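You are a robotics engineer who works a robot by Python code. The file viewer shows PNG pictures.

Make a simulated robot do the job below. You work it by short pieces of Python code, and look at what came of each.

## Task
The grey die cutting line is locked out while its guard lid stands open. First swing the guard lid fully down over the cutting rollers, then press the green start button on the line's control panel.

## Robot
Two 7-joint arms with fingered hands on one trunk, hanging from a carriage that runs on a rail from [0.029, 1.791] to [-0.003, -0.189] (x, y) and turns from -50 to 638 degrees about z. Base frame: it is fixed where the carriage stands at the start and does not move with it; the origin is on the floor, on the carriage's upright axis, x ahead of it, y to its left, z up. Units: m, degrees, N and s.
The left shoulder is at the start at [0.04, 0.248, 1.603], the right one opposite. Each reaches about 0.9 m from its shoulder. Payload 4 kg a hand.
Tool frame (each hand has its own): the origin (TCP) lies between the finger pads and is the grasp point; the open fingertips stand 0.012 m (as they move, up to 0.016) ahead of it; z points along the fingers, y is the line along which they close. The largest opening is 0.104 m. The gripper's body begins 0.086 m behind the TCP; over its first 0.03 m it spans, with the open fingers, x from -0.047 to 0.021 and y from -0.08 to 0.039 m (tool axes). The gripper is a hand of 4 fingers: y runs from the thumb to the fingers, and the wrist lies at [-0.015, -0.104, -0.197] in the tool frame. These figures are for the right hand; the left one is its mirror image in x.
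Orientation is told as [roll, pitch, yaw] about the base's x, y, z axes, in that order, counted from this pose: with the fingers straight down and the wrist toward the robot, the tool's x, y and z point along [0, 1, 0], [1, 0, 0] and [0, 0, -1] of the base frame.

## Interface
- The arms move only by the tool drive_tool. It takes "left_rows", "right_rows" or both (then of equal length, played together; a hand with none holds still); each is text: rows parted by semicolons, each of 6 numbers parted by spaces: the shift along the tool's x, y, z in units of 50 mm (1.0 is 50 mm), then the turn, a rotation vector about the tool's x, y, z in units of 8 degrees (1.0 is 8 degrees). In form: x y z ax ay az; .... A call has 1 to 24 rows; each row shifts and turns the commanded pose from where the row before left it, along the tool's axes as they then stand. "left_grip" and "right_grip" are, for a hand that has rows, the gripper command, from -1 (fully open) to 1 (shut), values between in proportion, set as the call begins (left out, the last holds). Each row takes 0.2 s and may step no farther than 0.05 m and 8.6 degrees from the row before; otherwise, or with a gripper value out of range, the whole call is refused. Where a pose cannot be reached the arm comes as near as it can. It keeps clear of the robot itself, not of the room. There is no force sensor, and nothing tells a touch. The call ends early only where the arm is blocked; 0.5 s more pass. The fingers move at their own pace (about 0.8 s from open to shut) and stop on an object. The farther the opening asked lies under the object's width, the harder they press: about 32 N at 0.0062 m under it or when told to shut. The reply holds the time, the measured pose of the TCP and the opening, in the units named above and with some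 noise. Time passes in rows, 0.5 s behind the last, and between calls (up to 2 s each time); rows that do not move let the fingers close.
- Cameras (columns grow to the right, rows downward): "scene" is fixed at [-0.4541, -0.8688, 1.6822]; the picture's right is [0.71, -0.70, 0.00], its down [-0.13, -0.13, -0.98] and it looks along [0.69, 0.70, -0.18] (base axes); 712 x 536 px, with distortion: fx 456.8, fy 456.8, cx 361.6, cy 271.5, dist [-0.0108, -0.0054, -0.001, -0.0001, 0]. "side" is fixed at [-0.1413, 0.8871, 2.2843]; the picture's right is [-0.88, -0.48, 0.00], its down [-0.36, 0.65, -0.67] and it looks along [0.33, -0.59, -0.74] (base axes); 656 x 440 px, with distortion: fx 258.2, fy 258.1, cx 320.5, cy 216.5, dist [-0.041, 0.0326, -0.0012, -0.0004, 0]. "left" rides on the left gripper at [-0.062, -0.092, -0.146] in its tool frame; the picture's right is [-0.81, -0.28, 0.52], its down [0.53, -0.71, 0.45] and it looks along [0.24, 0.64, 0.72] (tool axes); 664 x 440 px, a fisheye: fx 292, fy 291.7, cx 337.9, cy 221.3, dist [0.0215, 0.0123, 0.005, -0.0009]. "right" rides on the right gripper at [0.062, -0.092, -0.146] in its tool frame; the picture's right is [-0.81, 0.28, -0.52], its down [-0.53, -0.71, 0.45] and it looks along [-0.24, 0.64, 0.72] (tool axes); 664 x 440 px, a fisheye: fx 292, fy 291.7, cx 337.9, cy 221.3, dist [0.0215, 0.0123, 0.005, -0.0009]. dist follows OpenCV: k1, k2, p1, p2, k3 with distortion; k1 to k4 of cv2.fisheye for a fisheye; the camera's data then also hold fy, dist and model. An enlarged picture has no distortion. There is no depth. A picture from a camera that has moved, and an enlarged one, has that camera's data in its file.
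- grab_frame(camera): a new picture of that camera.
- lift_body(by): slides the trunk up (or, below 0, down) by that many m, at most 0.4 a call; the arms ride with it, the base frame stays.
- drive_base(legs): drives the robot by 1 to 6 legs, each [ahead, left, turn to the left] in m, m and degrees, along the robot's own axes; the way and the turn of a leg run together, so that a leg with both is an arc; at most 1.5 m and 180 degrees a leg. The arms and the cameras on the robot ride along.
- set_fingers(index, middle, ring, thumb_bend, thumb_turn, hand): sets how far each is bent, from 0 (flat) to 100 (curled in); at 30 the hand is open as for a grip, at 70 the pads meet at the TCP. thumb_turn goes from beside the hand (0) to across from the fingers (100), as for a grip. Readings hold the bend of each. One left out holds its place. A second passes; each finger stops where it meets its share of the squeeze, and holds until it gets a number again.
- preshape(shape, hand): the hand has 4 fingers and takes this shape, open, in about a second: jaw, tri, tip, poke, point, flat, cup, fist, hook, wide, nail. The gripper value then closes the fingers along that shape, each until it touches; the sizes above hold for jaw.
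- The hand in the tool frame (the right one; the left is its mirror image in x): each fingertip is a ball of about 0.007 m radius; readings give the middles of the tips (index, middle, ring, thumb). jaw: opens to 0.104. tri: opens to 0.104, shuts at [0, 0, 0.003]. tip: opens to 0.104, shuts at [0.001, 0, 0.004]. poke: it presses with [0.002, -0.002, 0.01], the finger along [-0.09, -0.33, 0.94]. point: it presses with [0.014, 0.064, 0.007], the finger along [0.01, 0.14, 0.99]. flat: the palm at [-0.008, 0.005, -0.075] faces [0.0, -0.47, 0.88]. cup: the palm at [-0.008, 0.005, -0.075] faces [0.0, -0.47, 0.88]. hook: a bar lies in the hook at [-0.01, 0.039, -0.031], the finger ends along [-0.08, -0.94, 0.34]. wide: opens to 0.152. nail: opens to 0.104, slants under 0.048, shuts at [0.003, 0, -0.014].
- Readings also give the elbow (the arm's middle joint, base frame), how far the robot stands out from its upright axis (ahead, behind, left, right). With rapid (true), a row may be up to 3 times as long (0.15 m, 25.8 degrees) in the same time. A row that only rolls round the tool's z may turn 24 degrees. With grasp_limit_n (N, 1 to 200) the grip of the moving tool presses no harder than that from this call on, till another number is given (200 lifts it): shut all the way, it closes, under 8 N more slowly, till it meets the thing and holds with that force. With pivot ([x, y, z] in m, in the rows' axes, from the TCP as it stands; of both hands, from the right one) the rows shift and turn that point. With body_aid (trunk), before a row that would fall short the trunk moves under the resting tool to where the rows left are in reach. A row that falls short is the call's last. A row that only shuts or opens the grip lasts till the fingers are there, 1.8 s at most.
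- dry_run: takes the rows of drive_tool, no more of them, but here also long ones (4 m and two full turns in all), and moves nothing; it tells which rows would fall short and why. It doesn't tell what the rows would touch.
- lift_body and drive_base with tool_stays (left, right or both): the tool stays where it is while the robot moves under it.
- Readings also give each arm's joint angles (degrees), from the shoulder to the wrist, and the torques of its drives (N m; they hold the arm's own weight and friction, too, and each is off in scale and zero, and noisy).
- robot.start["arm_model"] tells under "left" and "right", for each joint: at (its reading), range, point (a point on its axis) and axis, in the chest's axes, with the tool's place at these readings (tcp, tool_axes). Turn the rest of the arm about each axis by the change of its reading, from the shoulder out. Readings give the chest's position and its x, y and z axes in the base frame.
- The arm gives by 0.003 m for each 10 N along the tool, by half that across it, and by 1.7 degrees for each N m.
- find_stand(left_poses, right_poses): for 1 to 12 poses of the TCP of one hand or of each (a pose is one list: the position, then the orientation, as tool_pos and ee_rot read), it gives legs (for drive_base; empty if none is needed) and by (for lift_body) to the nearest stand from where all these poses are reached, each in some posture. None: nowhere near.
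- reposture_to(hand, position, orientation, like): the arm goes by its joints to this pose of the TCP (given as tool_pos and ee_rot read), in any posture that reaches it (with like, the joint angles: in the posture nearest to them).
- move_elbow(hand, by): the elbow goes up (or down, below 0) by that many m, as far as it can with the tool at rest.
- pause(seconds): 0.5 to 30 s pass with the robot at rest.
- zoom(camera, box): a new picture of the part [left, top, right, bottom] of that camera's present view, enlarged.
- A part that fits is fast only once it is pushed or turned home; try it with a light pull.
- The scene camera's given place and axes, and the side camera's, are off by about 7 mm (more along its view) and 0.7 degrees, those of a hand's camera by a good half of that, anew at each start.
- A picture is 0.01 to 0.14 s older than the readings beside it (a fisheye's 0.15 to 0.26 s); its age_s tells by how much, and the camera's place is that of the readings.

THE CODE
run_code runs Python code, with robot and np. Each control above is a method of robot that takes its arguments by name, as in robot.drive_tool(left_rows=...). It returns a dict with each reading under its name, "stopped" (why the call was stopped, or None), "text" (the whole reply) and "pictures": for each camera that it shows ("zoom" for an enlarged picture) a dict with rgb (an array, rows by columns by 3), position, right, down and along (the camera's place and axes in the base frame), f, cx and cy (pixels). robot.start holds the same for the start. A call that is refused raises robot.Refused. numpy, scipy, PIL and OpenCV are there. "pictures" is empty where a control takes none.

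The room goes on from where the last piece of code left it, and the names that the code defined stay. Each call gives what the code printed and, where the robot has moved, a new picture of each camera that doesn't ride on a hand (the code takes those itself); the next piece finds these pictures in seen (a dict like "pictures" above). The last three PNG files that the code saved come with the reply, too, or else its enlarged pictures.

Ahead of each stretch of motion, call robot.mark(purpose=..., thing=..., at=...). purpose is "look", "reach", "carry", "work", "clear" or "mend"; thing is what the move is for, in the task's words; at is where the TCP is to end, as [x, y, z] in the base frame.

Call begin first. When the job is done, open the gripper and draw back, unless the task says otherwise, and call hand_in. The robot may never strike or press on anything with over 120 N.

Request:
begin()

```text
The code runs in /workdir/runs/start0.
clock: 0.0
left_tool_pos: [0.5234, 0.0787, 1.7893]
left_ee_rot: [-0.1, 0.0, 0.2]
left_finger_gap: 0.1038
left_shape: jaw
left_bend: [30.0, 30.0, 30.0, 30.0, 97.0]
left_fingertips: [[-0.0062, 0.0582, 0.0026], [0.0113, 0.059, 0.004], [0.0282, 0.06, -0.0002], [0.0, -0.0596, 0.0023]]
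left_joint angles: [127.0, 24.3, -77.8, 78.7, -92.4, 101.9, -125.8]
left_joint torques: [16.82, 1.89, 7.24, -3.55, -0.55, -0.55, -0.04]
left_elbow: [0.2813, 0.3562, 1.7922]
right_tool_pos: [0.2533, -0.1922, 1.7139]
right_ee_rot: [0.0, -0.1, -0.1]
right_finger_gap: 0.1036
right_shape: jaw
right_bend: [30.0, 30.0, 30.0, 30.0, 97.0]
right_fingertips: [[0.0069, 0.0572, 0.0034], [-0.0113, 0.0588, 0.0047], [-0.0278, 0.0589, 0.0004], [0.0002, -0.0591, 0.0024]]
right_joint angles: [14.8, 122.4, 53.7, 132.3, -50.3, 88.0, -117.3]
right_joint torques: [2.29, 8.26, 1.35, -7.46, -0.51, -0.36, -0.03]
right_elbow: [0.0099, -0.5092, 1.7949]
trunk travel left (down, up): [-0.725, 0.038]
robot x, y, heading: [0.0, 0.0016, -0.3]
stands out: [0.601, 0.094, 0.431, 0.585]
chest position: [0.0, 0.0002, 1.6024]
chest axes: [[1.0, 0.0, 0.0], [0.0, 1.0, 0.0], [0.0, 0.0, 1.0]]
at 0 s; pictures: scene, side
```

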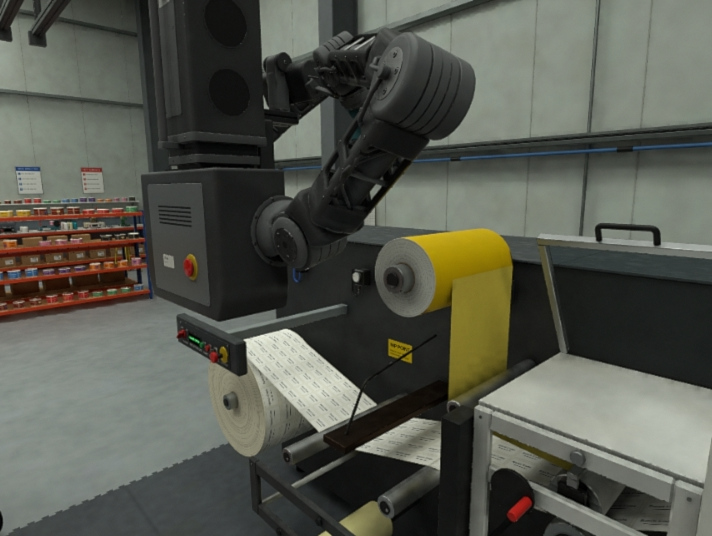

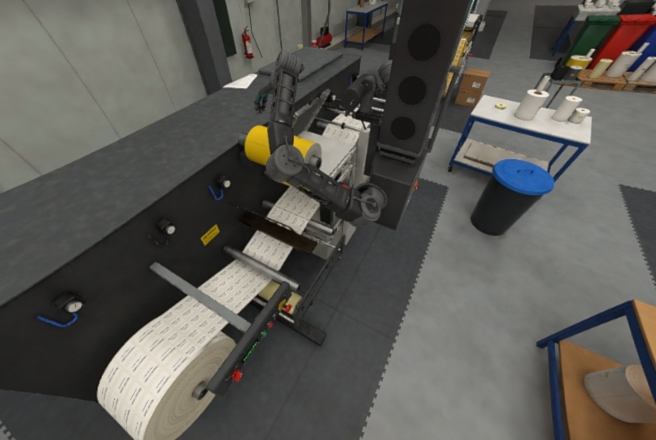

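```python
from PIL import Image
import cv2, json
def save(p,name): Image.fromarray(p['rgb']).save(name)
print(robot.start.keys())
for k,v in robot.start['pictures'].items(): print(k,{a:b for a,b in v.items() if a!='rgb'})
print(robot.start['arm_model'])
L0=robot.grab_frame(camera='left'); R0=robot.grab_frame(camera='right')
for r in (L0,R0):
    for k,v in r['pictures'].items():
        print(k,{a:b for a,b in v.items() if a!='rgb'}); save(v,k+'0.png')
```

```text
dict_keys(['stopped', 'text', 'clock', 'left_tool_pos', 'left_ee_rot', 'left_finger_gap', 'left_shape', 'left_bend', 'left_fingertips', 'left_joint angles', 'left_joint torques', 'left_elbow', 'right_tool_pos', 'right_ee_rot', 'right_finger_gap', 'right_shape', 'right_bend', 'right_fingertips', 'right_joint angles', 'right_joint torques', 'right_elbow', 'trunk travel left (down, up)', 'robot x, y, heading', 'stands out', 'chest position', 'chest axes', 'pictures', 'arm_model'])
scene {'position': array([-0.4541, -0.8688,  1.6822]), 'right': array([ 0.7121, -0.7021,  0.    ]), 'down': array([-0.1258, -0.1276, -0.9838]), 'along': array([ 0.6908,  0.7005, -0.1792]), 'f': 456.8, 'cx': 361.6, 'cy': 271.5, 'fy': 456.8, 'dist': array([-0.0108, -0.0054, -0.001 , -0.0001,  0.    ]), 'model': 'radial', 'age_s': 0.068}
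right {'position': array([ 0.1616, -0.1304,  1.8618]), 'right': array([ 0.2732, -0.8112,  0.5169]), 'down': array([-0.7123, -0.5319, -0.458 ]), 'along': array([ 0.6464, -0.243 , -0.7232]), 'f': 292.0, 'cx': 337.9, 'cy': 221.3, 'fy': 291.7, 'dist': array([ 0.0215,  0.0123,  0.005 , -0.0009]), 'model': 'fisheye', 'age_s': 0.182}
left {'position': array([0.432 , 0.0159, 1.9371]), 'right': array([-0.2753, -0.8104, -0.5172]), 'down': array([-0.7135,  0.5328, -0.4552]), 'along': array([ 0.6444,  0.2436, -0.7249]), 'f': 292.0, 'cx': 337.9, 'cy': 221.3, 'fy': 291.7, 'dist': array([ 0.0215,  0.0123,  0.005 , -0.0009]), 'model': 'fisheye', 'age_s': 0.245}
side {'position': array([-0.1413,  0.8871,  2.2843]), 'right': array([-0.8755, -0.4833,  0.    ]), 'down': array([-0.357 ,  0.6467, -0.6741]), 'along': array([ 0.3258, -0.5901, -0.7386]), 'f': 258.2, 'cx': 320.5, 'cy': 216.5, 'fy': 258.1, 'dist': array([-0.041 ,  0.0326, -0.0012, -0.0004,  0.    ]), 'model': 'radial', 'age_s': 0.086}
{'left': {'at': [126.97, 24.32, -77.82, 78.7, -92.42, 101.91, -125.78], 'range': [[-66.0, 170.0], [-23.0, 147.0], [-147.0, 147.0], [2.0, 144.0], [-164.0, 164.0], [-115.0, 115.0], [-172.0, 172.0]], 'point': [[0.04, 0.1765, 0.0], [0.04, 0.2483, 0.0], [0.1109, 0.2884, 0.0534], [0.2822, 0.3545, 0.1905], [0.3406, 0.2831, 0.2619], [0.4203, 0.0936, 0.3838], [0.4534, 0.0936, 0.3398]], 'axis': [[0.0, -1.0, 0.0], [-0.6014, 0.0, 0.799], [-0.7281, -0.4118, -0.548], [0.6572, -0.1922, -0.7288], [-0.3336, 0.7929, -0.51], [0.6475, 0.5859, 0.4874], [-0.6016, 0.0003, 0.7988]], 'slides': [False, False, False, False, False, False, False], 'tcp': [0.5247, 0.0784, 0.1865], 'tool_axes': [[-0.001, 1.0, -0.0012], [1.0, 0.001, -0.0003], [-0.0003, -0.0012, -1.0]]}, 'right': {'at': [14.77, 122.39, 53.67, 132.3, -50.25, 88.02, -117.28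], 'range': [[-66.0, 170.0], [-23.0, 147.0], [-147.0, 147.0], [2.0, 144.0], [-164.0, 164.0], [-115.0, 115.0], [-172.0, 172.0]], 'point': [[0.04, -0.1765, 0.0], [0.04, -0.2483, 0.0], [0.0267, -0.3305, 0.0504], [0.008, -0.509, 0.193], [0.0567, -0.4195, 0.2496], [0.1493, -0.2073, 0.3092], [0.1825, -0.2073, 0.2653]], 'axis': [[0.0, -1.0, 0.0], [-0.967, 0.0, -0.2549], [-0.1365, -0.8445, 0.5179], [-0.9065, 0.3173, 0.2784], [0.3873, 0.8875, 0.2496], [-0.7087, 0.4598, -0.5351], [0.6027, 0.0003, -0.798]], 'slides': [False, False, False, False, False, False, False], 'tcp': [0.254, -0.1922, 0.1121], 'tool_axes': [[0.0012, 1.0, 0.0013], [1.0, -0.0012, 0.0011], [0.0011, 0.0013, -1.0]]}}
left {'position': array([0.432 , 0.0159, 1.9371]), 'right': array([-0.2753, -0.8104, -0.5172]), 'down': array([-0.7135,  0.5328, -0.4552]), 'along': array([ 0.6444,  0.2436, -0.7249]), 'f': 292.0, 'cx': 337.9, 'cy': 221.3, 'fy': 291.7, 'dist': array([ 0.0215,  0.0123,  0.005 , -0.0009]), 'model': 'fisheye', 'age_s': 0.245}
right {'position': array([ 0.1616, -0.1304,  1.8618]), 'right': array([ 0.2732, -0.8112,  0.5169]), 'down': array([-0.7123, -0.5319, -0.458 ]), 'along': array([ 0.6464, -0.243 , -0.7232]), 'f': 292.0, 'cx': 337.9, 'cy': 221.3, 'fy': 291.7, 'dist': array([ 0.0215,  0.0123,  0.005 , -0.0009]), 'model': 'fisheye', 'age_s': 0.182}
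at 0 s; pictures: left0.png, right0.png
```

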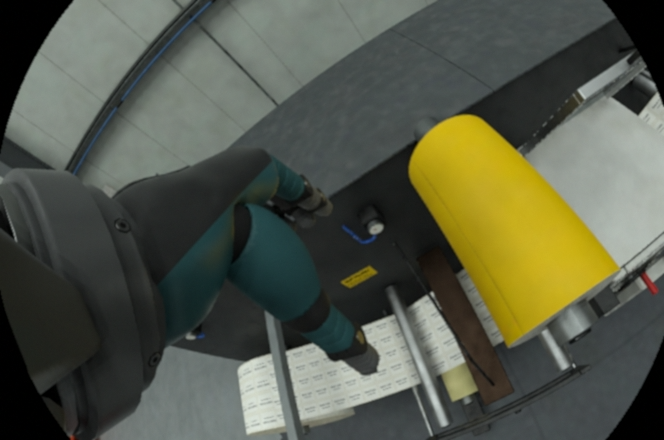

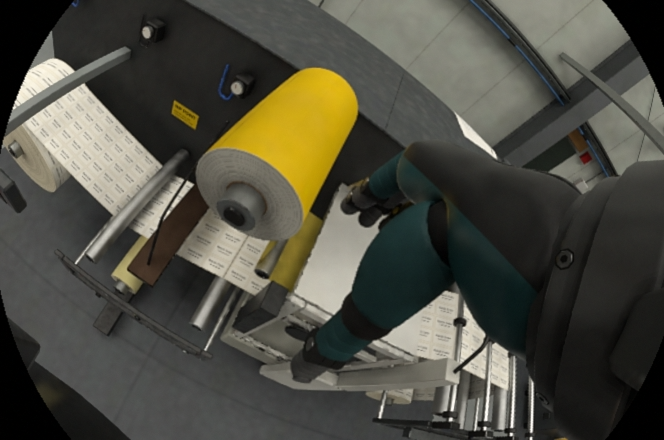

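```python
def Z(cam,box,name):
    r=robot.zoom(camera=cam,box=box); p=r['pictures']['zoom']; save(p,name); print(name,p['rgb'].shape,{a:b for a,b in p.items() if a!='rgb'}); return p
z1=Z('scene',[440,190,712,536],'z1.png')
z2=Z('scene',[160,295,270,385],'z2.png')
z3=Z('side',[280,70,400,190],'z3.png')
```

```text
z1.png (539, 712, 3) {'position': array([-0.4541, -0.8688,  1.6822]), 'right': array([ 0.7121, -0.7021,  0.    ]), 'down': array([-0.1258, -0.1276, -0.9838]), 'along': array([ 0.6908,  0.7005, -0.1792]), 'f': 700.6, 'cx': 142.9, 'cy': 125.5, 'age_s': 0.068}
z2.png (539, 712, 3) {'position': array([-0.4541, -0.8688,  1.6822]), 'right': array([ 0.7121, -0.7021,  0.    ]), 'down': array([-0.1258, -0.1276, -0.9838]), 'along': array([ 0.6908,  0.7005, -0.1792]), 'f': 2722.1, 'cx': 1231.9, 'cy': -140.5, 'age_s': 0.068}
z3.png (444, 656, 3) {'position': array([-0.1413,  0.8871,  2.2843]), 'right': array([-0.8755, -0.4833,  0.    ]), 'down': array([-0.357 ,  0.6467, -0.6741]), 'along': array([ 0.3258, -0.5901, -0.7386]), 'f': 944.0, 'cx': 255.5, 'cy': 540.7, 'age_s': 0.086}
at 0 s; pictures: z1.png, z2.png, z3.png
```

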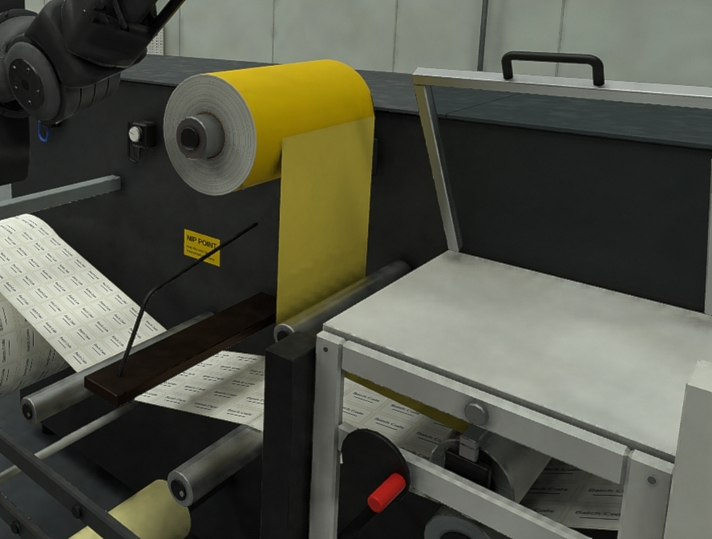

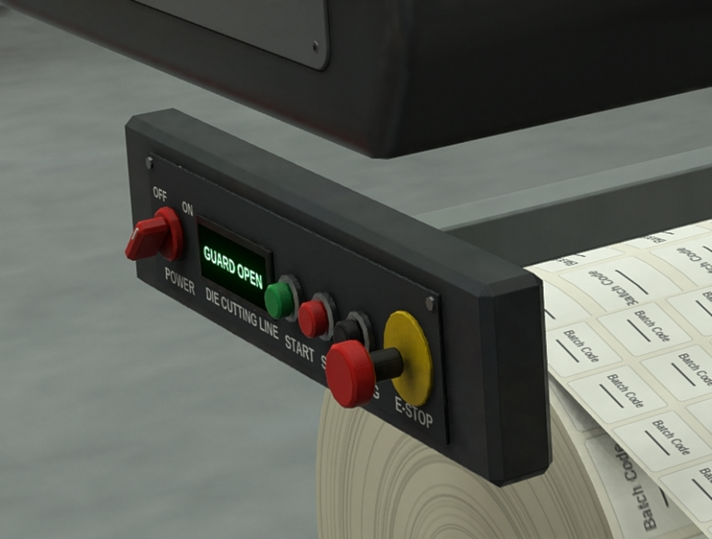

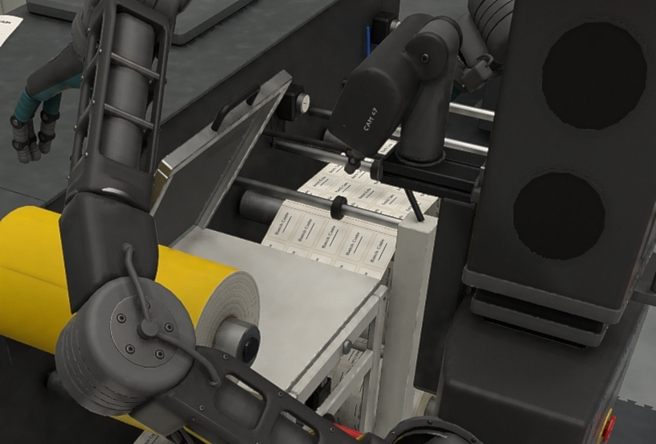

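```python
z4=Z('scene',[520,200,712,345],'z4.png')
z5=Z('side',[295,80,365,150],'z5.png')
z6=Z('left',[500,30,664,200],'z6.png')
```

```text
z4.png (539, 712, 3) {'position': array([-0.4541, -0.8688,  1.6822]), 'right': array([ 0.7121, -0.7021,  0.    ]), 'down': array([-0.1258, -0.1276, -0.9838]), 'along': array([ 0.6908,  0.7005, -0.1792]), 'f': 1666.9, 'cx': -578.8, 'cy': 264.6, 'age_s': 0.068}
z5.png (444, 656, 3) {'position': array([-0.1413,  0.8871,  2.2843]), 'right': array([-0.8755, -0.4833,  0.    ]), 'down': array([-0.357 ,  0.6467, -0.6741]), 'along': array([ 0.3258, -0.5901, -0.7386]), 'f': 1613.6, 'cx': 267.8, 'cy': 859.9, 'age_s': 0.086}
z6.png (664, 664, 3) {'position': array([0.432 , 0.0159, 1.9371]), 'right': array([-0.2753, -0.8104, -0.5172]), 'down': array([-0.7135,  0.5328, -0.4552]), 'along': array([ 0.6444,  0.2436, -0.7249]), 'f': 321.8, 'cx': -26.2, 'cy': 689.9, 'age_s': 0.245}
at 0 s; pictures: z4.png, z5.png, z6.png
```

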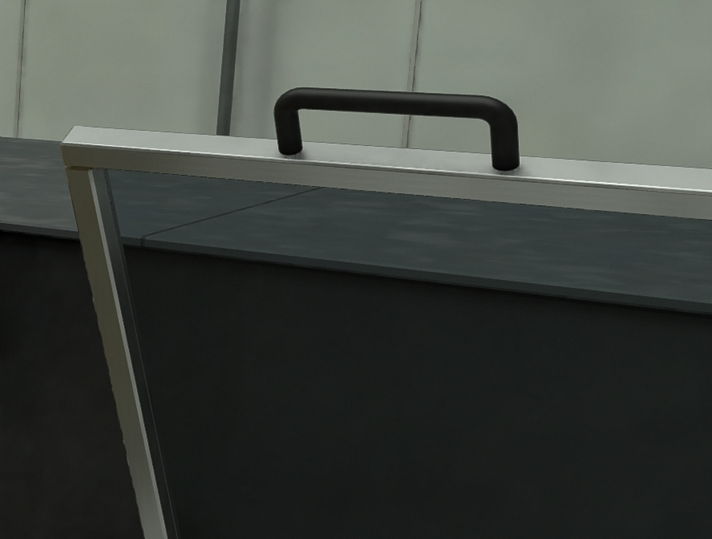

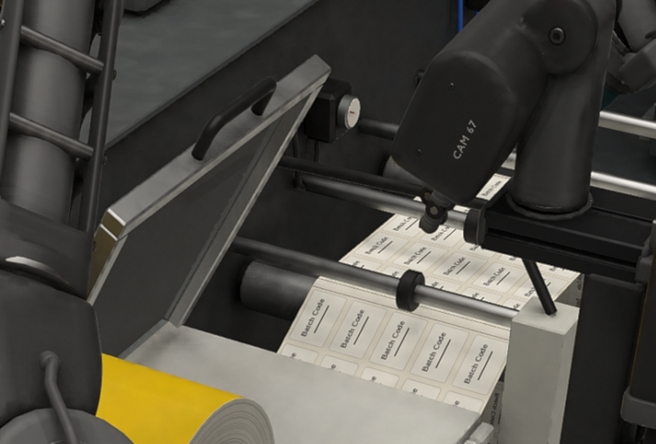

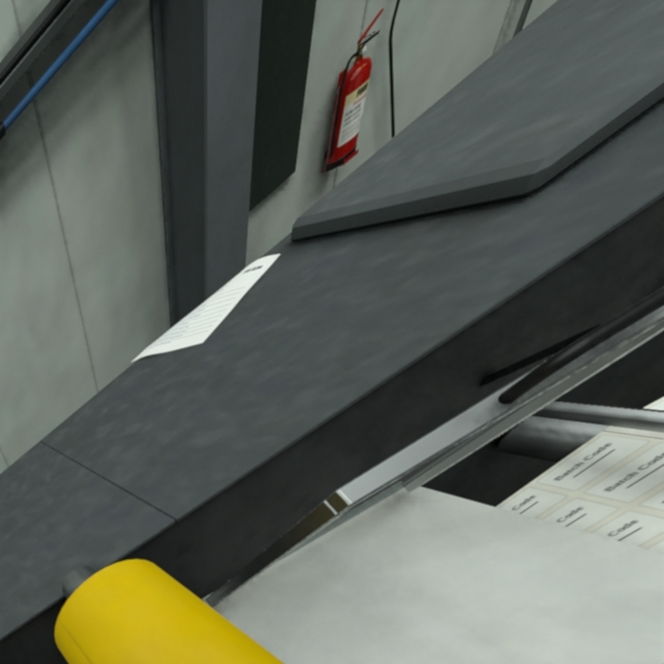

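```python
def ray(p,u,v):
    fy=p.get('fy',p['f'])
    x=(u-p['cx'])/p['f']; y=(v-p['cy'])/fy
    if 'dist' in p and p.get('dist') is not None:
        K=np.array([[p['f'],0,p['cx']],[0,fy,p['cy']],[0,0,1]])
        pt=np.array([[[u,v]]],float)
        if p['model']=='fisheye': x,y=cv2.fisheye.undistortPoints(pt,K,np.array(p['dist'],float))[0,0]
        else: x,y=cv2.undistortPoints(pt,K,np.array(p['dist'],float))[0,0]
    d=np.array(p['along'])+x*np.array(p['right'])+y*np.array(p['down'])
    return np.array(p['position']),d/np.linalg.norm(d)
def proj(p,X):
    X=np.array(X,float)-p['position']; c=np.array([X@p['right'],X@p['down'],X@p['along']])
    fy=p.get('fy',p['f'])
    if p.get('dist') is not None:
        K=np.array([[p['f'],0,p['cx']],[0,fy,p['cy']],[0,0,1]])
        if p['model']=='fisheye':
            th=np.arctan2(np.hypot(c[0],c[1]),c[2]); k=p['dist']
            td=th*(1+k[0]*th**2+k[1]*th**4+k[2]*th**6+k[3]*th**8); r=np.hypot(c[0],c[1])+1e-12
            return np.array([p['cx']+p['f']*td*c[0]/r,p['cy']+fy*td*c[1]/r])
        return cv2.projectPoints(c[None],np.zeros(3),np.zeros(3),K,np.array(p['dist'],float))[0][0,0]
    return np.array([p['cx']+p['f']*c[0]/c[2],p['cy']+fy*c[1]/c[2]])
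def tri(*obs):
    A=np.zeros((3,3));b=np.zeros(3);rs=[]
    for p,u,v in obs:
        o,d=ray(p,u,v);M=np.eye(3)-np.outer(d,d);A+=M;b+=M@o;rs.append((o,M))
    X=np.linalg.solve(A,b)
    return X.round(4),[round(float(np.linalg.norm(M@(X-o))),4) for o,M in rs]
def onp(p,u,v,ax,val):
    o,d=ray(p,u,v);return (o+d*(val-o[ax])/d[ax]).round(4)
print('foot+',tri((z4,290,151),(z5,198,156)))
print('foot-',tri((z4,506,166),(z5,257,110)))
print('hcorner+',tri((z4,291,99),(z5,213,124)))
print('hcorner-',tri((z4,501,107),(z5,270,86)))
print('lidcorner back',tri((z4,75,126),(z5,107,209)))
print('lidcorner front',tri((z4,62,144),(z5,125,225)))
print('lidcorner back',tri((z4,75,126),(z6,338,491)))
print('lidcorner front',tri((z4,62,144),(z6,351,503)))
print('foot+',tri((z4,290,151),(z6,505,399)))
z7=Z('left',[520,20,664,140],'z7.png')
z8=Z('scene',[460,330,712,536],'z8.png')
z9=Z('side',[290,105,380,185],'z9.png')
```

```text
foot+ (array([ 0.7036, -0.4977,  1.561 ]), [0.0001, 0.0001])
foot- (array([ 0.7031, -0.6188,  1.5621]), [0.0004, 0.0004])
hcorner+ (array([ 0.6868, -0.5006,  1.5956]), [0.0001, 0.0001])
hcorner- (array([ 0.6854, -0.6153,  1.595 ]), [0.003, 0.003])
lidcorner back (array([ 0.7162, -0.3487,  1.5659]), [0.0, 0.0])
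lidcorner front (array([ 0.6969, -0.3489,  1.5545]), [0.0, 0.0])
lidcorner back (array([ 0.7133, -0.3489,  1.565 ]), [0.0016, 0.0016])
lidcorner front (array([ 0.6964, -0.3489,  1.5543]), [0.0003, 0.0003])
foot+ (array([ 0.7036, -0.4967,  1.5595]), [0.0017, 0.0017])
z7.png (664, 664, 3) {'position': array([0.432 , 0.0159, 1.9371]), 'right': array([-0.2753, -0.8104, -0.5172]), 'down': array([-0.7135,  0.5328, -0.4552]), 'along': array([ 0.6444,  0.2436, -0.7249]), 'f': 365.1, 'cx': -119.3, 'cy': 783.0, 'age_s': 0.245}
z8.png (539, 712, 3) {'position': array([-0.4541, -0.8688,  1.6822]), 'right': array([ 0.7121, -0.7021,  0.    ]), 'down': array([-0.1258, -0.1276, -0.9838]), 'along': array([ 0.6908,  0.7005, -0.1792]), 'f': 1167.4, 'cx': -225.3, 'cy': -149.8, 'age_s': 0.068}
z9.png (444, 656, 3) {'position': array([-0.1413,  0.8871,  2.2843]), 'right': array([-0.8755, -0.4833,  0.    ]), 'down': array([-0.357 ,  0.6467, -0.6741]), 'along': array([ 0.3258, -0.5901, -0.7386]), 'f': 1419.5, 'cx': 247.4, 'cy': 617.0, 'age_s': 0.086}
at 0 s; pictures: z7.png, z8.png, z9.png
```

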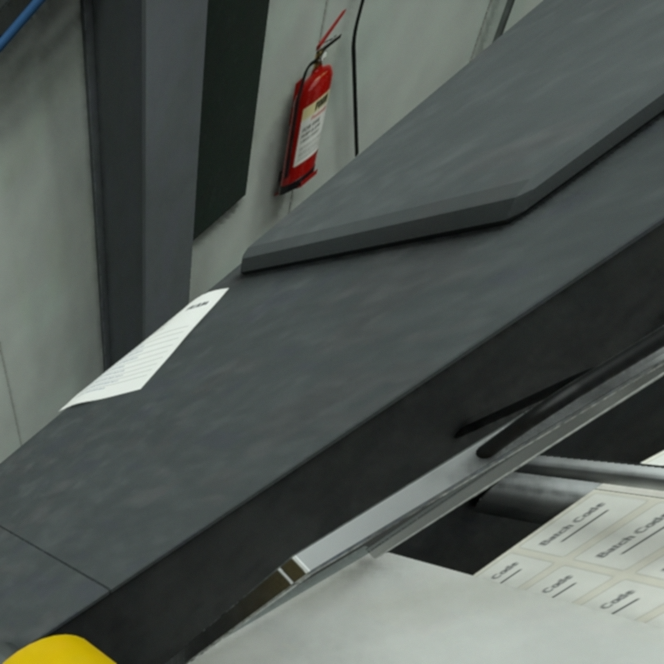

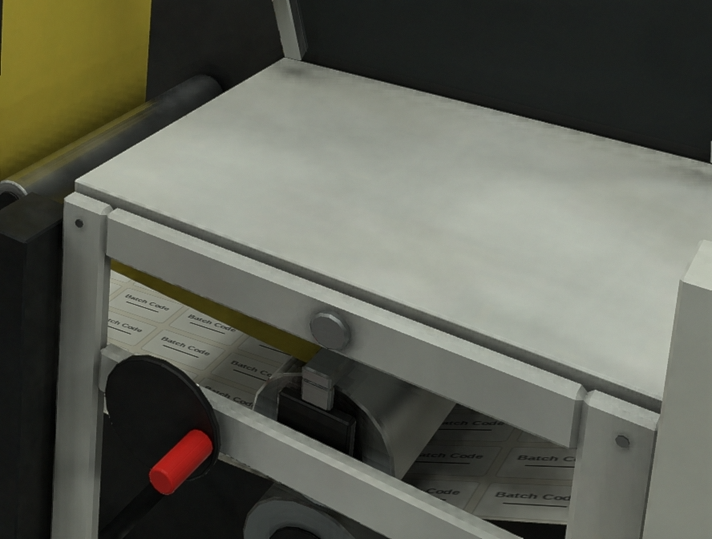

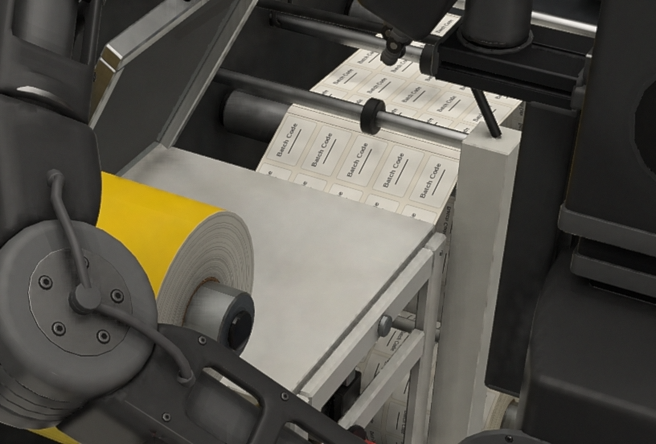

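```python
print('table front+',tri((z8,76,181),(z9,300,392)))
print('knob',tri((z8,326,328),(z9,383,326)))
print('post front+',tri((z8,683,281),(z9,505,152)))
print('post back+',tri((z8,705,241),(z9,464,143)))
for zz in (1.27,1.28,1.29,1.30):
  print(zz,'rear+',onp(z8,286,58,2,zz),'hinge+',onp(z8,298,61,2,zz),'front+',onp(z8,76,181,2,zz),'front- side',onp(z9,435,223,2,zz),'rear- side',onp(z9,165,147,2,zz),'front+ side',onp(z9,300,392,2,zz))
print('lid far corner',onp(z5,315,55,2,1.566),onp(z5,331,69,2,1.5545))
print('hinge on y plane',onp(z8,287,57,1,-0.349),onp(z8,276,0,1,-0.349),onp(z4,142,538,1,-0.349),onp(z4,67,170,1,-0.349))
za=Z('scene',[535,310,595,370],'za.png')
zb=Z('side',[320,50,410,140],'zb.png')
zc=Z('side',[215,265,315,395],'zc.png')
```

```text
table front+ (array([ 0.463 , -0.3435,  1.1859]), [0.0041, 0.0041])
knob (array([ 0.4572, -0.5741,  1.141 ]), [0.0021, 0.0021])
post front+ (array([ 0.3942, -0.7944,  1.302 ]), [0.0035, 0.0035])
post back+ (array([ 0.4543, -0.7954,  1.3023]), [0.0, 0.0])
1.27 rear+ [ 0.6863 -0.438   1.27  ] hinge+ [ 0.6863 -0.4498  1.27  ] front+ [ 0.301 -0.434  1.27 ] front- side [ 0.4273 -0.6458  1.27  ] rear- side [ 0.8325 -0.6404  1.27  ] front+ side [ 0.4205 -0.2537  1.27  ]
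1.28 rear+ [ 0.6587 -0.4485  1.28  ] hinge+ [ 0.6587 -0.46    1.28  ] front+ [ 0.2827 -0.4445  1.28  ] front- side [ 0.4217 -0.6307  1.28  ] rear- side [ 0.8229 -0.6253  1.28  ] front+ side [ 0.415  -0.2424  1.28  ]
1.29 rear+ [ 0.631  -0.4589  1.29  ] hinge+ [ 0.631  -0.4701  1.29  ] front+ [ 0.2644 -0.4551  1.29  ] front- side [ 0.4161 -0.6156  1.29  ] rear- side [ 0.8133 -0.6103  1.29  ] front+ side [ 0.4095 -0.2312  1.29  ]
1.3 rear+ [ 0.6033 -0.4694  1.3   ] hinge+ [ 0.6033 -0.4803  1.3   ] front+ [ 0.246  -0.4656  1.3   ] front- side [ 0.4105 -0.6005  1.3   ] rear- side [ 0.8037 -0.5952  1.3   ] front+ side [ 0.4039 -0.2199  1.3   ]
lid far corner [ 0.7126 -0.7676  1.566 ] [ 0.6927 -0.7685  1.5545]
hinge on y plane [ 0.9249 -0.349   1.1853] [ 0.8778 -0.349   1.2673] [ 0.8982 -0.349   1.2114] [ 0.7076 -0.349   1.535 ]
za.png (539, 712, 3) {'position': array([-0.4541, -0.8688,  1.6822]), 'right': array([ 0.7121, -0.7021,  0.    ]), 'down': array([-0.1258, -0.1276, -0.9838]), 'along': array([ 0.6908,  0.7005, -0.1792]), 'f': 4068.2, 'cx': -1461.5, 'cy': -343.9, 'age_s': 0.068}
zb.png (444, 656, 3) {'position': array([-0.1413,  0.8871,  2.2843]), 'right': array([-0.8755, -0.4833,  0.    ]), 'down': array([-0.357 ,  0.6467, -0.6741]), 'along': array([ 0.3258, -0.5901, -0.7386]), 'f': 1251.1, 'cx': 109.6, 'cy': 815.5, 'age_s': 0.086}
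zc.png (444, 656, 3) {'position': array([-0.1413,  0.8871,  2.2843]), 'right': array([-0.8755, -0.4833,  0.    ]), 'down': array([-0.357 ,  0.6467, -0.6741]), 'along': array([ 0.3258, -0.5901, -0.7386]), 'f': 863.3, 'cx': 515.8, 'cy': -162.7, 'age_s': 0.086}
at 0 s; pictures: za.png, zb.png, zc.png
```

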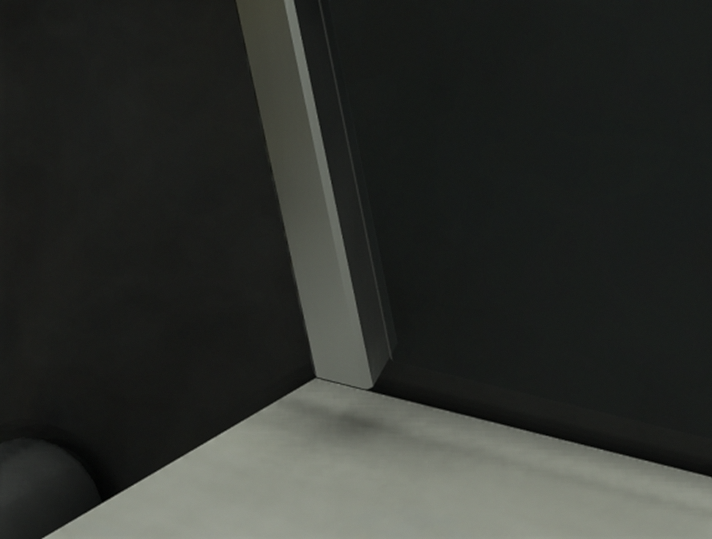

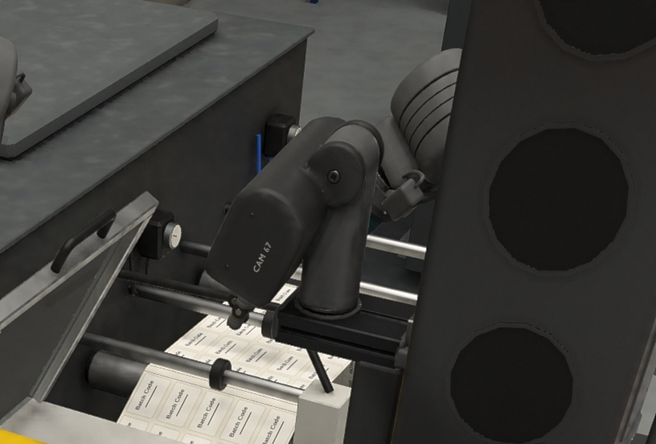

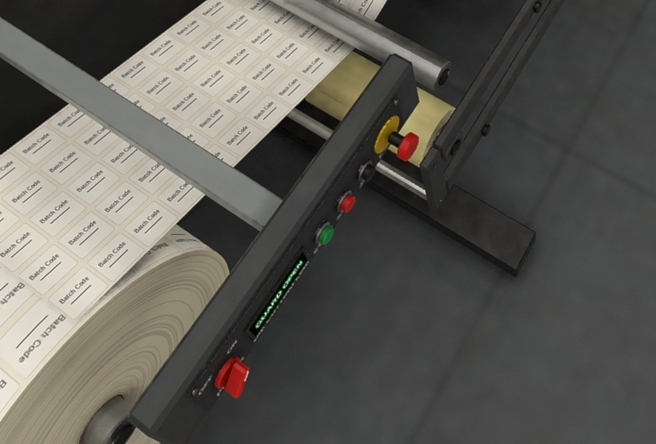

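```python
zd=Z('right',[230,250,350,370],'zd.png')
ze=Z('side',[325,135,375,185],'ze.png')
zf=Z('right',[290,160,390,260],'zf.png')
```

```text
zd.png (664, 664, 3) {'position': array([ 0.1616, -0.1304,  1.8618]), 'right': array([ 0.2732, -0.8112,  0.5169]), 'down': array([-0.7123, -0.5319, -0.458 ]), 'along': array([ 0.6464, -0.243 , -0.7232]), 'f': 1374.8, 'cx': 590.7, 'cy': -135.9, 'age_s': 0.182}
ze.png (444, 656, 3) {'position': array([-0.1413,  0.8871,  2.2843]), 'right': array([-0.8755, -0.4833,  0.    ]), 'down': array([-0.357 ,  0.6467, -0.6741]), 'along': array([ 0.3258, -0.5901, -0.7386]), 'f': 2275.4, 'cx': 66.9, 'cy': 721.5, 'age_s': 0.086}
zf.png (664, 664, 3) {'position': array([ 0.1616, -0.1304,  1.8618]), 'right': array([ 0.2732, -0.8112,  0.5169]), 'down': array([-0.7123, -0.5319, -0.458 ]), 'along': array([ 0.6464, -0.243 , -0.7232]), 'f': 1895.7, 'cx': 317.5, 'cy': 408.1, 'age_s': 0.182}
at 0 s; pictures: zd.png, ze.png, zf.png
```

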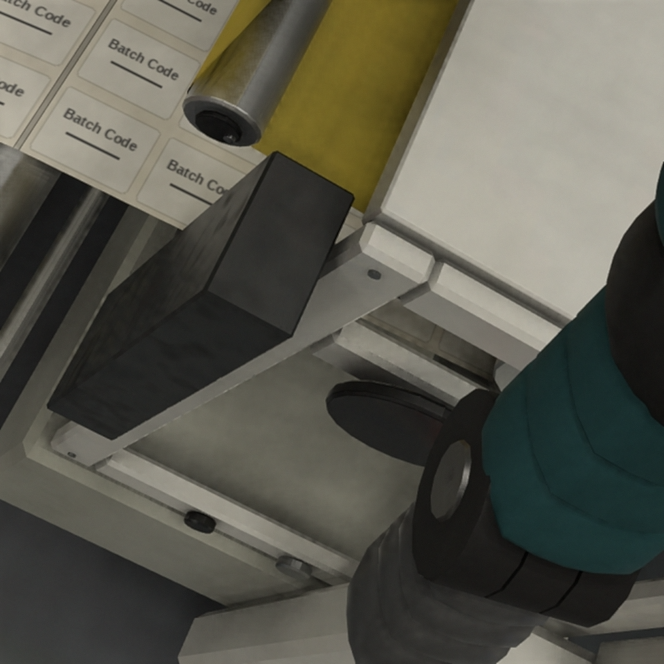

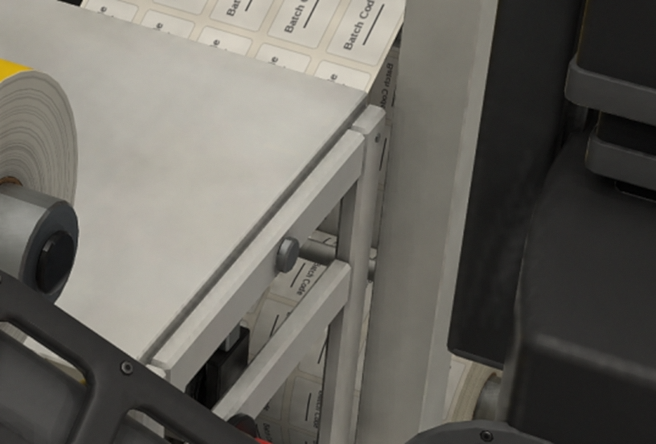

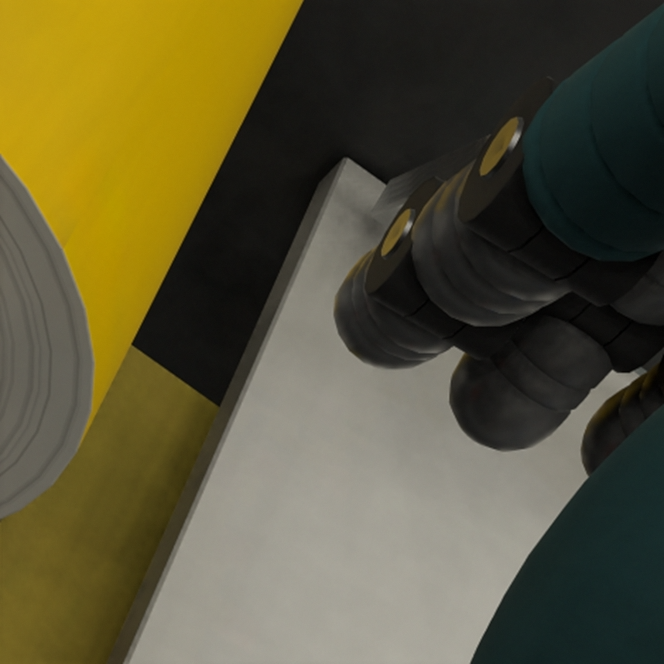

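```python
print('table rear+',tri((za,316,378),(zf,345,157)))
print('lid foot',tri((za,316,377),(zf,370,215)))
print('table front+',tri((z8,76,181),(zd,381,211)))
print('screw',tri((z8,79,223),(zd,374,274)))
print('black post',tri((z8,26,243),(zd,293,336)), tri((z8,0,235),(zd,205,291)))
for zz in (1.185,1.19,1.195):
  print(zz,'front- side',onp(ze,368,92,2,zz),'rear- side',onp(z9,165,147,2,zz),onp(z5,165,320,2,zz),onp(z5,178,325,2,zz))
zg=Z('right',[325,175,365,205],'zg.png')
zh=Z('side',[300,120,330,145],'zh.png')
zi=Z('scene',[640,335,712,400],'zi.png')
```

```text
table rear+ (array([ 0.9576, -0.3299,  1.1677]), [0.0055, 0.0055])
lid foot (array([ 0.9078, -0.3494,  1.1867]), [0.0047, 0.0047])
table front+ (array([ 0.4859, -0.3246,  1.1667]), [0.0029, 0.0029])
screw (array([ 0.4642, -0.3428,  1.1383]), [0.0026, 0.0026])
black post (array([ 0.4169, -0.3168,  1.1265]), [0.0017, 0.0017]) (array([ 0.4284, -0.2717,  1.1101]), [0.0096, 0.0096])
1.185 front- side [ 0.4734 -0.7714  1.185 ] rear- side [ 0.9141 -0.7684  1.185 ] [ 0.9322 -0.775   1.185 ] [ 0.9105 -0.7722  1.185 ]
1.19 front- side [ 0.4706 -0.7639  1.19  ] rear- side [ 0.9093 -0.7609  1.19  ] [ 0.9274 -0.7674  1.19  ] [ 0.9057 -0.7647  1.19  ]
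1.195 front- side [ 0.4678 -0.7563  1.195 ] rear- side [ 0.9045 -0.7533  1.195 ] [ 0.9225 -0.7598  1.195 ] [ 0.9009 -0.7572  1.195 ]
zg.png (664, 664, 3) {'position': array([ 0.1616, -0.1304,  1.8618]), 'right': array([ 0.2732, -0.8112,  0.5169]), 'down': array([-0.7123, -0.5319, -0.458 ]), 'along': array([ 0.6464, -0.243 , -0.7232]), 'f': 2477.0, 'cx': 271.0, 'cy': 599.7, 'age_s': 0.182}
zh.png (444, 656, 3) {'position': array([-0.1413,  0.8871,  2.2843]), 'right': array([-0.8755, -0.4833,  0.    ]), 'down': array([-0.357 ,  0.6467, -0.6741]), 'along': array([ 0.3258, -0.5901, -0.7386]), 'f': 4003.4, 'cx': 413.4, 'cy': 1528.6, 'age_s': 0.086}
zi.png (539, 712, 3) {'position': array([-0.4541, -0.8688,  1.6822]), 'right': array([ 0.7121, -0.7021,  0.    ]), 'down': array([-0.1258, -0.1276, -0.9838]), 'along': array([ 0.6908,  0.7005, -0.1792]), 'f': 3718.9, 'cx': -2225.3, 'cy': -521.2, 'age_s': 0.068}
at 0 s; pictures: zg.png, zh.png, zi.png
```

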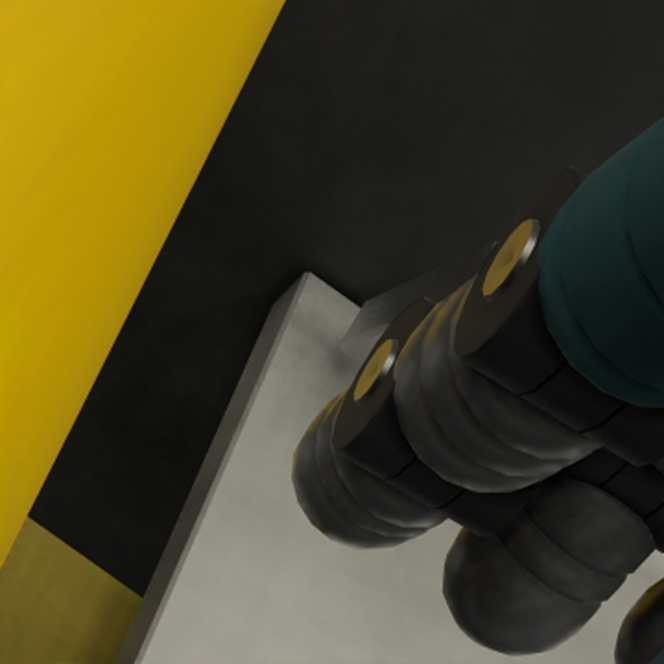

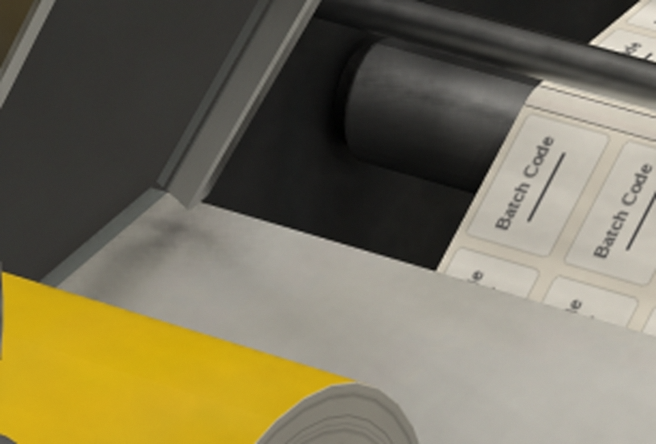

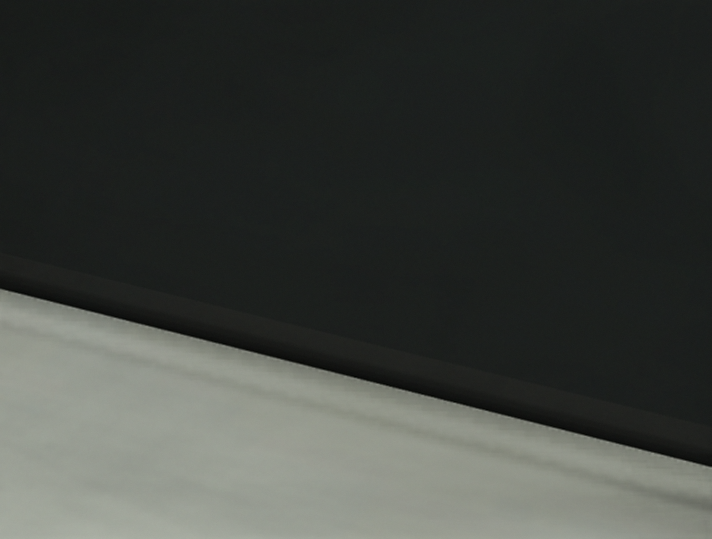

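```python
print('green',tri((z2,273,301),(zc,328,237)))
print('red',tri((z2,309,319),(zc,350,203)))
print('black',tri((z2,343,336),(zc,370,172)))
print('estop',tri((z2,343,374),(zc,412,148)))
print('panel screw',tri((z2,431,303),(zc,396,101)),tri((z2,150,162),(zc,196,392)))
print('panel corner top front -y',tri((z2,492,290),(zc,411,66)))
print('yellow roll hub',tri((z1,186,137),(z9,240,332)))
from scipy.spatial.transform import Rotation as Rot
R0m=np.array([[0,1,0],[1,0,0],[0,0,-1]],float).T
def rpy2R(r): return Rot.from_euler('xyz',r,degrees=True).as_matrix()@R0m
def R2rpy(R): return Rot.from_matrix(R@R0m.T).as_euler('xyz',degrees=True)
print(rpy2R([0,-30,0]))
zj=Z('side',[245,315,290,360],'zj.png')
```

```text
green (array([0.2481, 0.6811, 1.1161]), [0.0008, 0.0008])
red (array([0.2482, 0.633 , 1.117 ]), [0.0011, 0.0011])
black (array([0.2477, 0.5873, 1.1188]), [0.0017, 0.0017])
estop (array([0.2181, 0.5315, 1.1177]), [0.0004, 0.0004])
panel screw (array([0.2597, 0.5   , 1.1585]), [0.0021, 0.0021]) (array([0.2639, 0.8914, 1.1561]), [0.0001, 0.0001])
panel corner top front -y (array([0.268 , 0.451 , 1.1747]), [0.001, 0.001])
yellow roll hub (array([ 0.4099, -0.0978,  1.4538]), [0.0022, 0.0022])
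[[ 0.         0.8660254  0.5      ]
 [ 1.         0.         0.       ]
 [ 0.         0.5       -0.8660254]]
zj.png (444, 656, 3) {'position': array([-0.1413,  0.8871,  2.2843]), 'right': array([-0.8755, -0.4833,  0.    ]), 'down': array([-0.357 ,  0.6467, -0.6741]), 'along': array([ 0.3258, -0.5901, -0.7386]), 'f': 2479.7, 'cx': 842.2, 'cy': -953.0, 'age_s': 0.086}
at 0 s; pictures: zj.png
```

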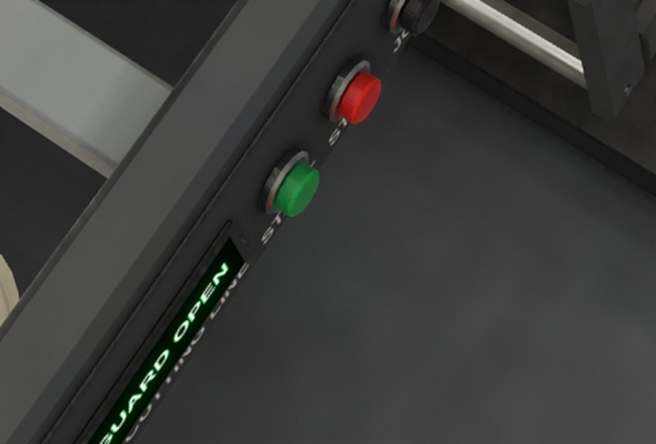

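```python
from scipy.spatial.transform import Slerp
def pose(r,h): return np.array(r[h+'_tool_pos'],float),rpy2R(r[h+'_ee_rot'])
def rows_from(p,R,poses):
    out=[]
    for q,S in poses:
        d=R.T@(np.array(q)-p)/0.05; a=Rot.from_matrix(R.T@S).as_rotvec(degrees=True)/8
        out.append(' '.join('%.4f'%x for x in (*d,*a))); p,R=np.array(q,float),S
    return '; '.join(out)
def ease(n,k=0.6):
    t=np.arange(1,n+1)/n; return (1-k)*t+k*(3*t*t-2*t**3)
def line(p,R,q,S,n,k=0.6,ctrl=None):
    sl=Slerp([0,1],Rot.from_matrix([R,S])); p=np.array(p,float);q=np.array(q,float)
    c=(p+q)/2 if ctrl is None else np.array(ctrl,float)
    return [((1-t)**2*p+2*t*(1-t)*c+t*t*q,sl(min(t,1)).as_matrix()) for t in ease(n,k)]
YAW=-0.8
def Rphi(phi,yaw=YAW): return rpy2R([0,-(90-phi),yaw])
bar=np.array([0.686,-0.558,1.595]); H=np.array([0.922,-0.561,1.192])
def arc(bar,H,phi0,phi1,a1,n,depth=0.004,k=0.6,a0=None,off=0.008):
    ex=np.array([np.cos(np.radians(YAW)),np.sin(np.radians(YAW)),0])
    v=bar-H; rx=-(v@ex); rz=v[2]; Rr=np.hypot(rx,rz); A=np.degrees(np.arctan2(rz,rx))
    if a0 is None: a0=A
    out=[]
    for t in ease(n,k):
        a=np.radians(a0+(a1-a0)*t); S=Rphi(phi0+(phi1-phi0)*t)
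        b=bar+ex*(rx-Rr*np.cos(a))+np.array([0,0,Rr*np.sin(a)-rz])
        out.append((b+S[:,2]*depth+S[:,0]*off,S))
    return out,Rr,A
p,R=pose(robot.start,'right')
S=Rphi(80); g=bar+S[:,2]*0.004+S[:,0]*0.008; pre=g-S[:,2]*0.08
P1=line(p,R,pre,S,16,ctrl=[0.45,-0.45,1.74])
P2=line(pre,S,g,S,4)
P3,Rr,A=arc(bar,H,80,42,0,20); print(Rr,A,P3[-1][0])
print(robot.dry_run(right_rows=rows_from(p,R,P1+P2))['text'])
print(robot.dry_run(right_rows=rows_from(p,R,P1[3::4]+P2[-1:]+P3[1::2]))['text'])
zk=Z('right',[430,300,530,400],'zk.png')
```

```text
0.46702667242711354 59.64442253465976 [ 0.45809871 -0.54681691  1.18932348]
right hand would fall short: row 13, 14, 15, 16 (row 13: joint 7 at its end (1 is at the shoulder); short by 0.018 m and 0.0 degrees; another posture of the arm reaches the last pose; with body_aid the robot looks for a place from which the rows are in reach)
right fingertips at the last pose, as now bent (base frame): [[0.746, -0.544, 1.598], [0.746, -0.561, 1.597], [0.746, -0.578, 1.601], [0.63, -0.549, 1.579]]
right hand would fall short: row 4, 5, 6 (row 4: joint 7 at its end (1 is at the shoulder); short by 0.083 m and 2.0 degrees; another posture of the arm reaches the last pose; with body_aid the robot looks for a place from which the rows are in reach)
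right fingertips at the last pose, as now bent (base frame): [[0.5, -0.541, 1.231], [0.501, -0.558, 1.231], [0.498, -0.575, 1.234], [0.42, -0.545, 1.145]]
zk.png (664, 664, 3) {'position': array([ 0.1616, -0.1304,  1.8618]), 'right': array([ 0.2732, -0.8112,  0.5169]), 'down': array([-0.7123, -0.5319, -0.458 ]), 'along': array([ 0.6464, -0.243 , -0.7232]), 'f': 1217.2, 'cx': -405.8, 'cy': -339.5, 'age_s': 0.182}
at 0 s; pictures: scene, side, zk.png
```

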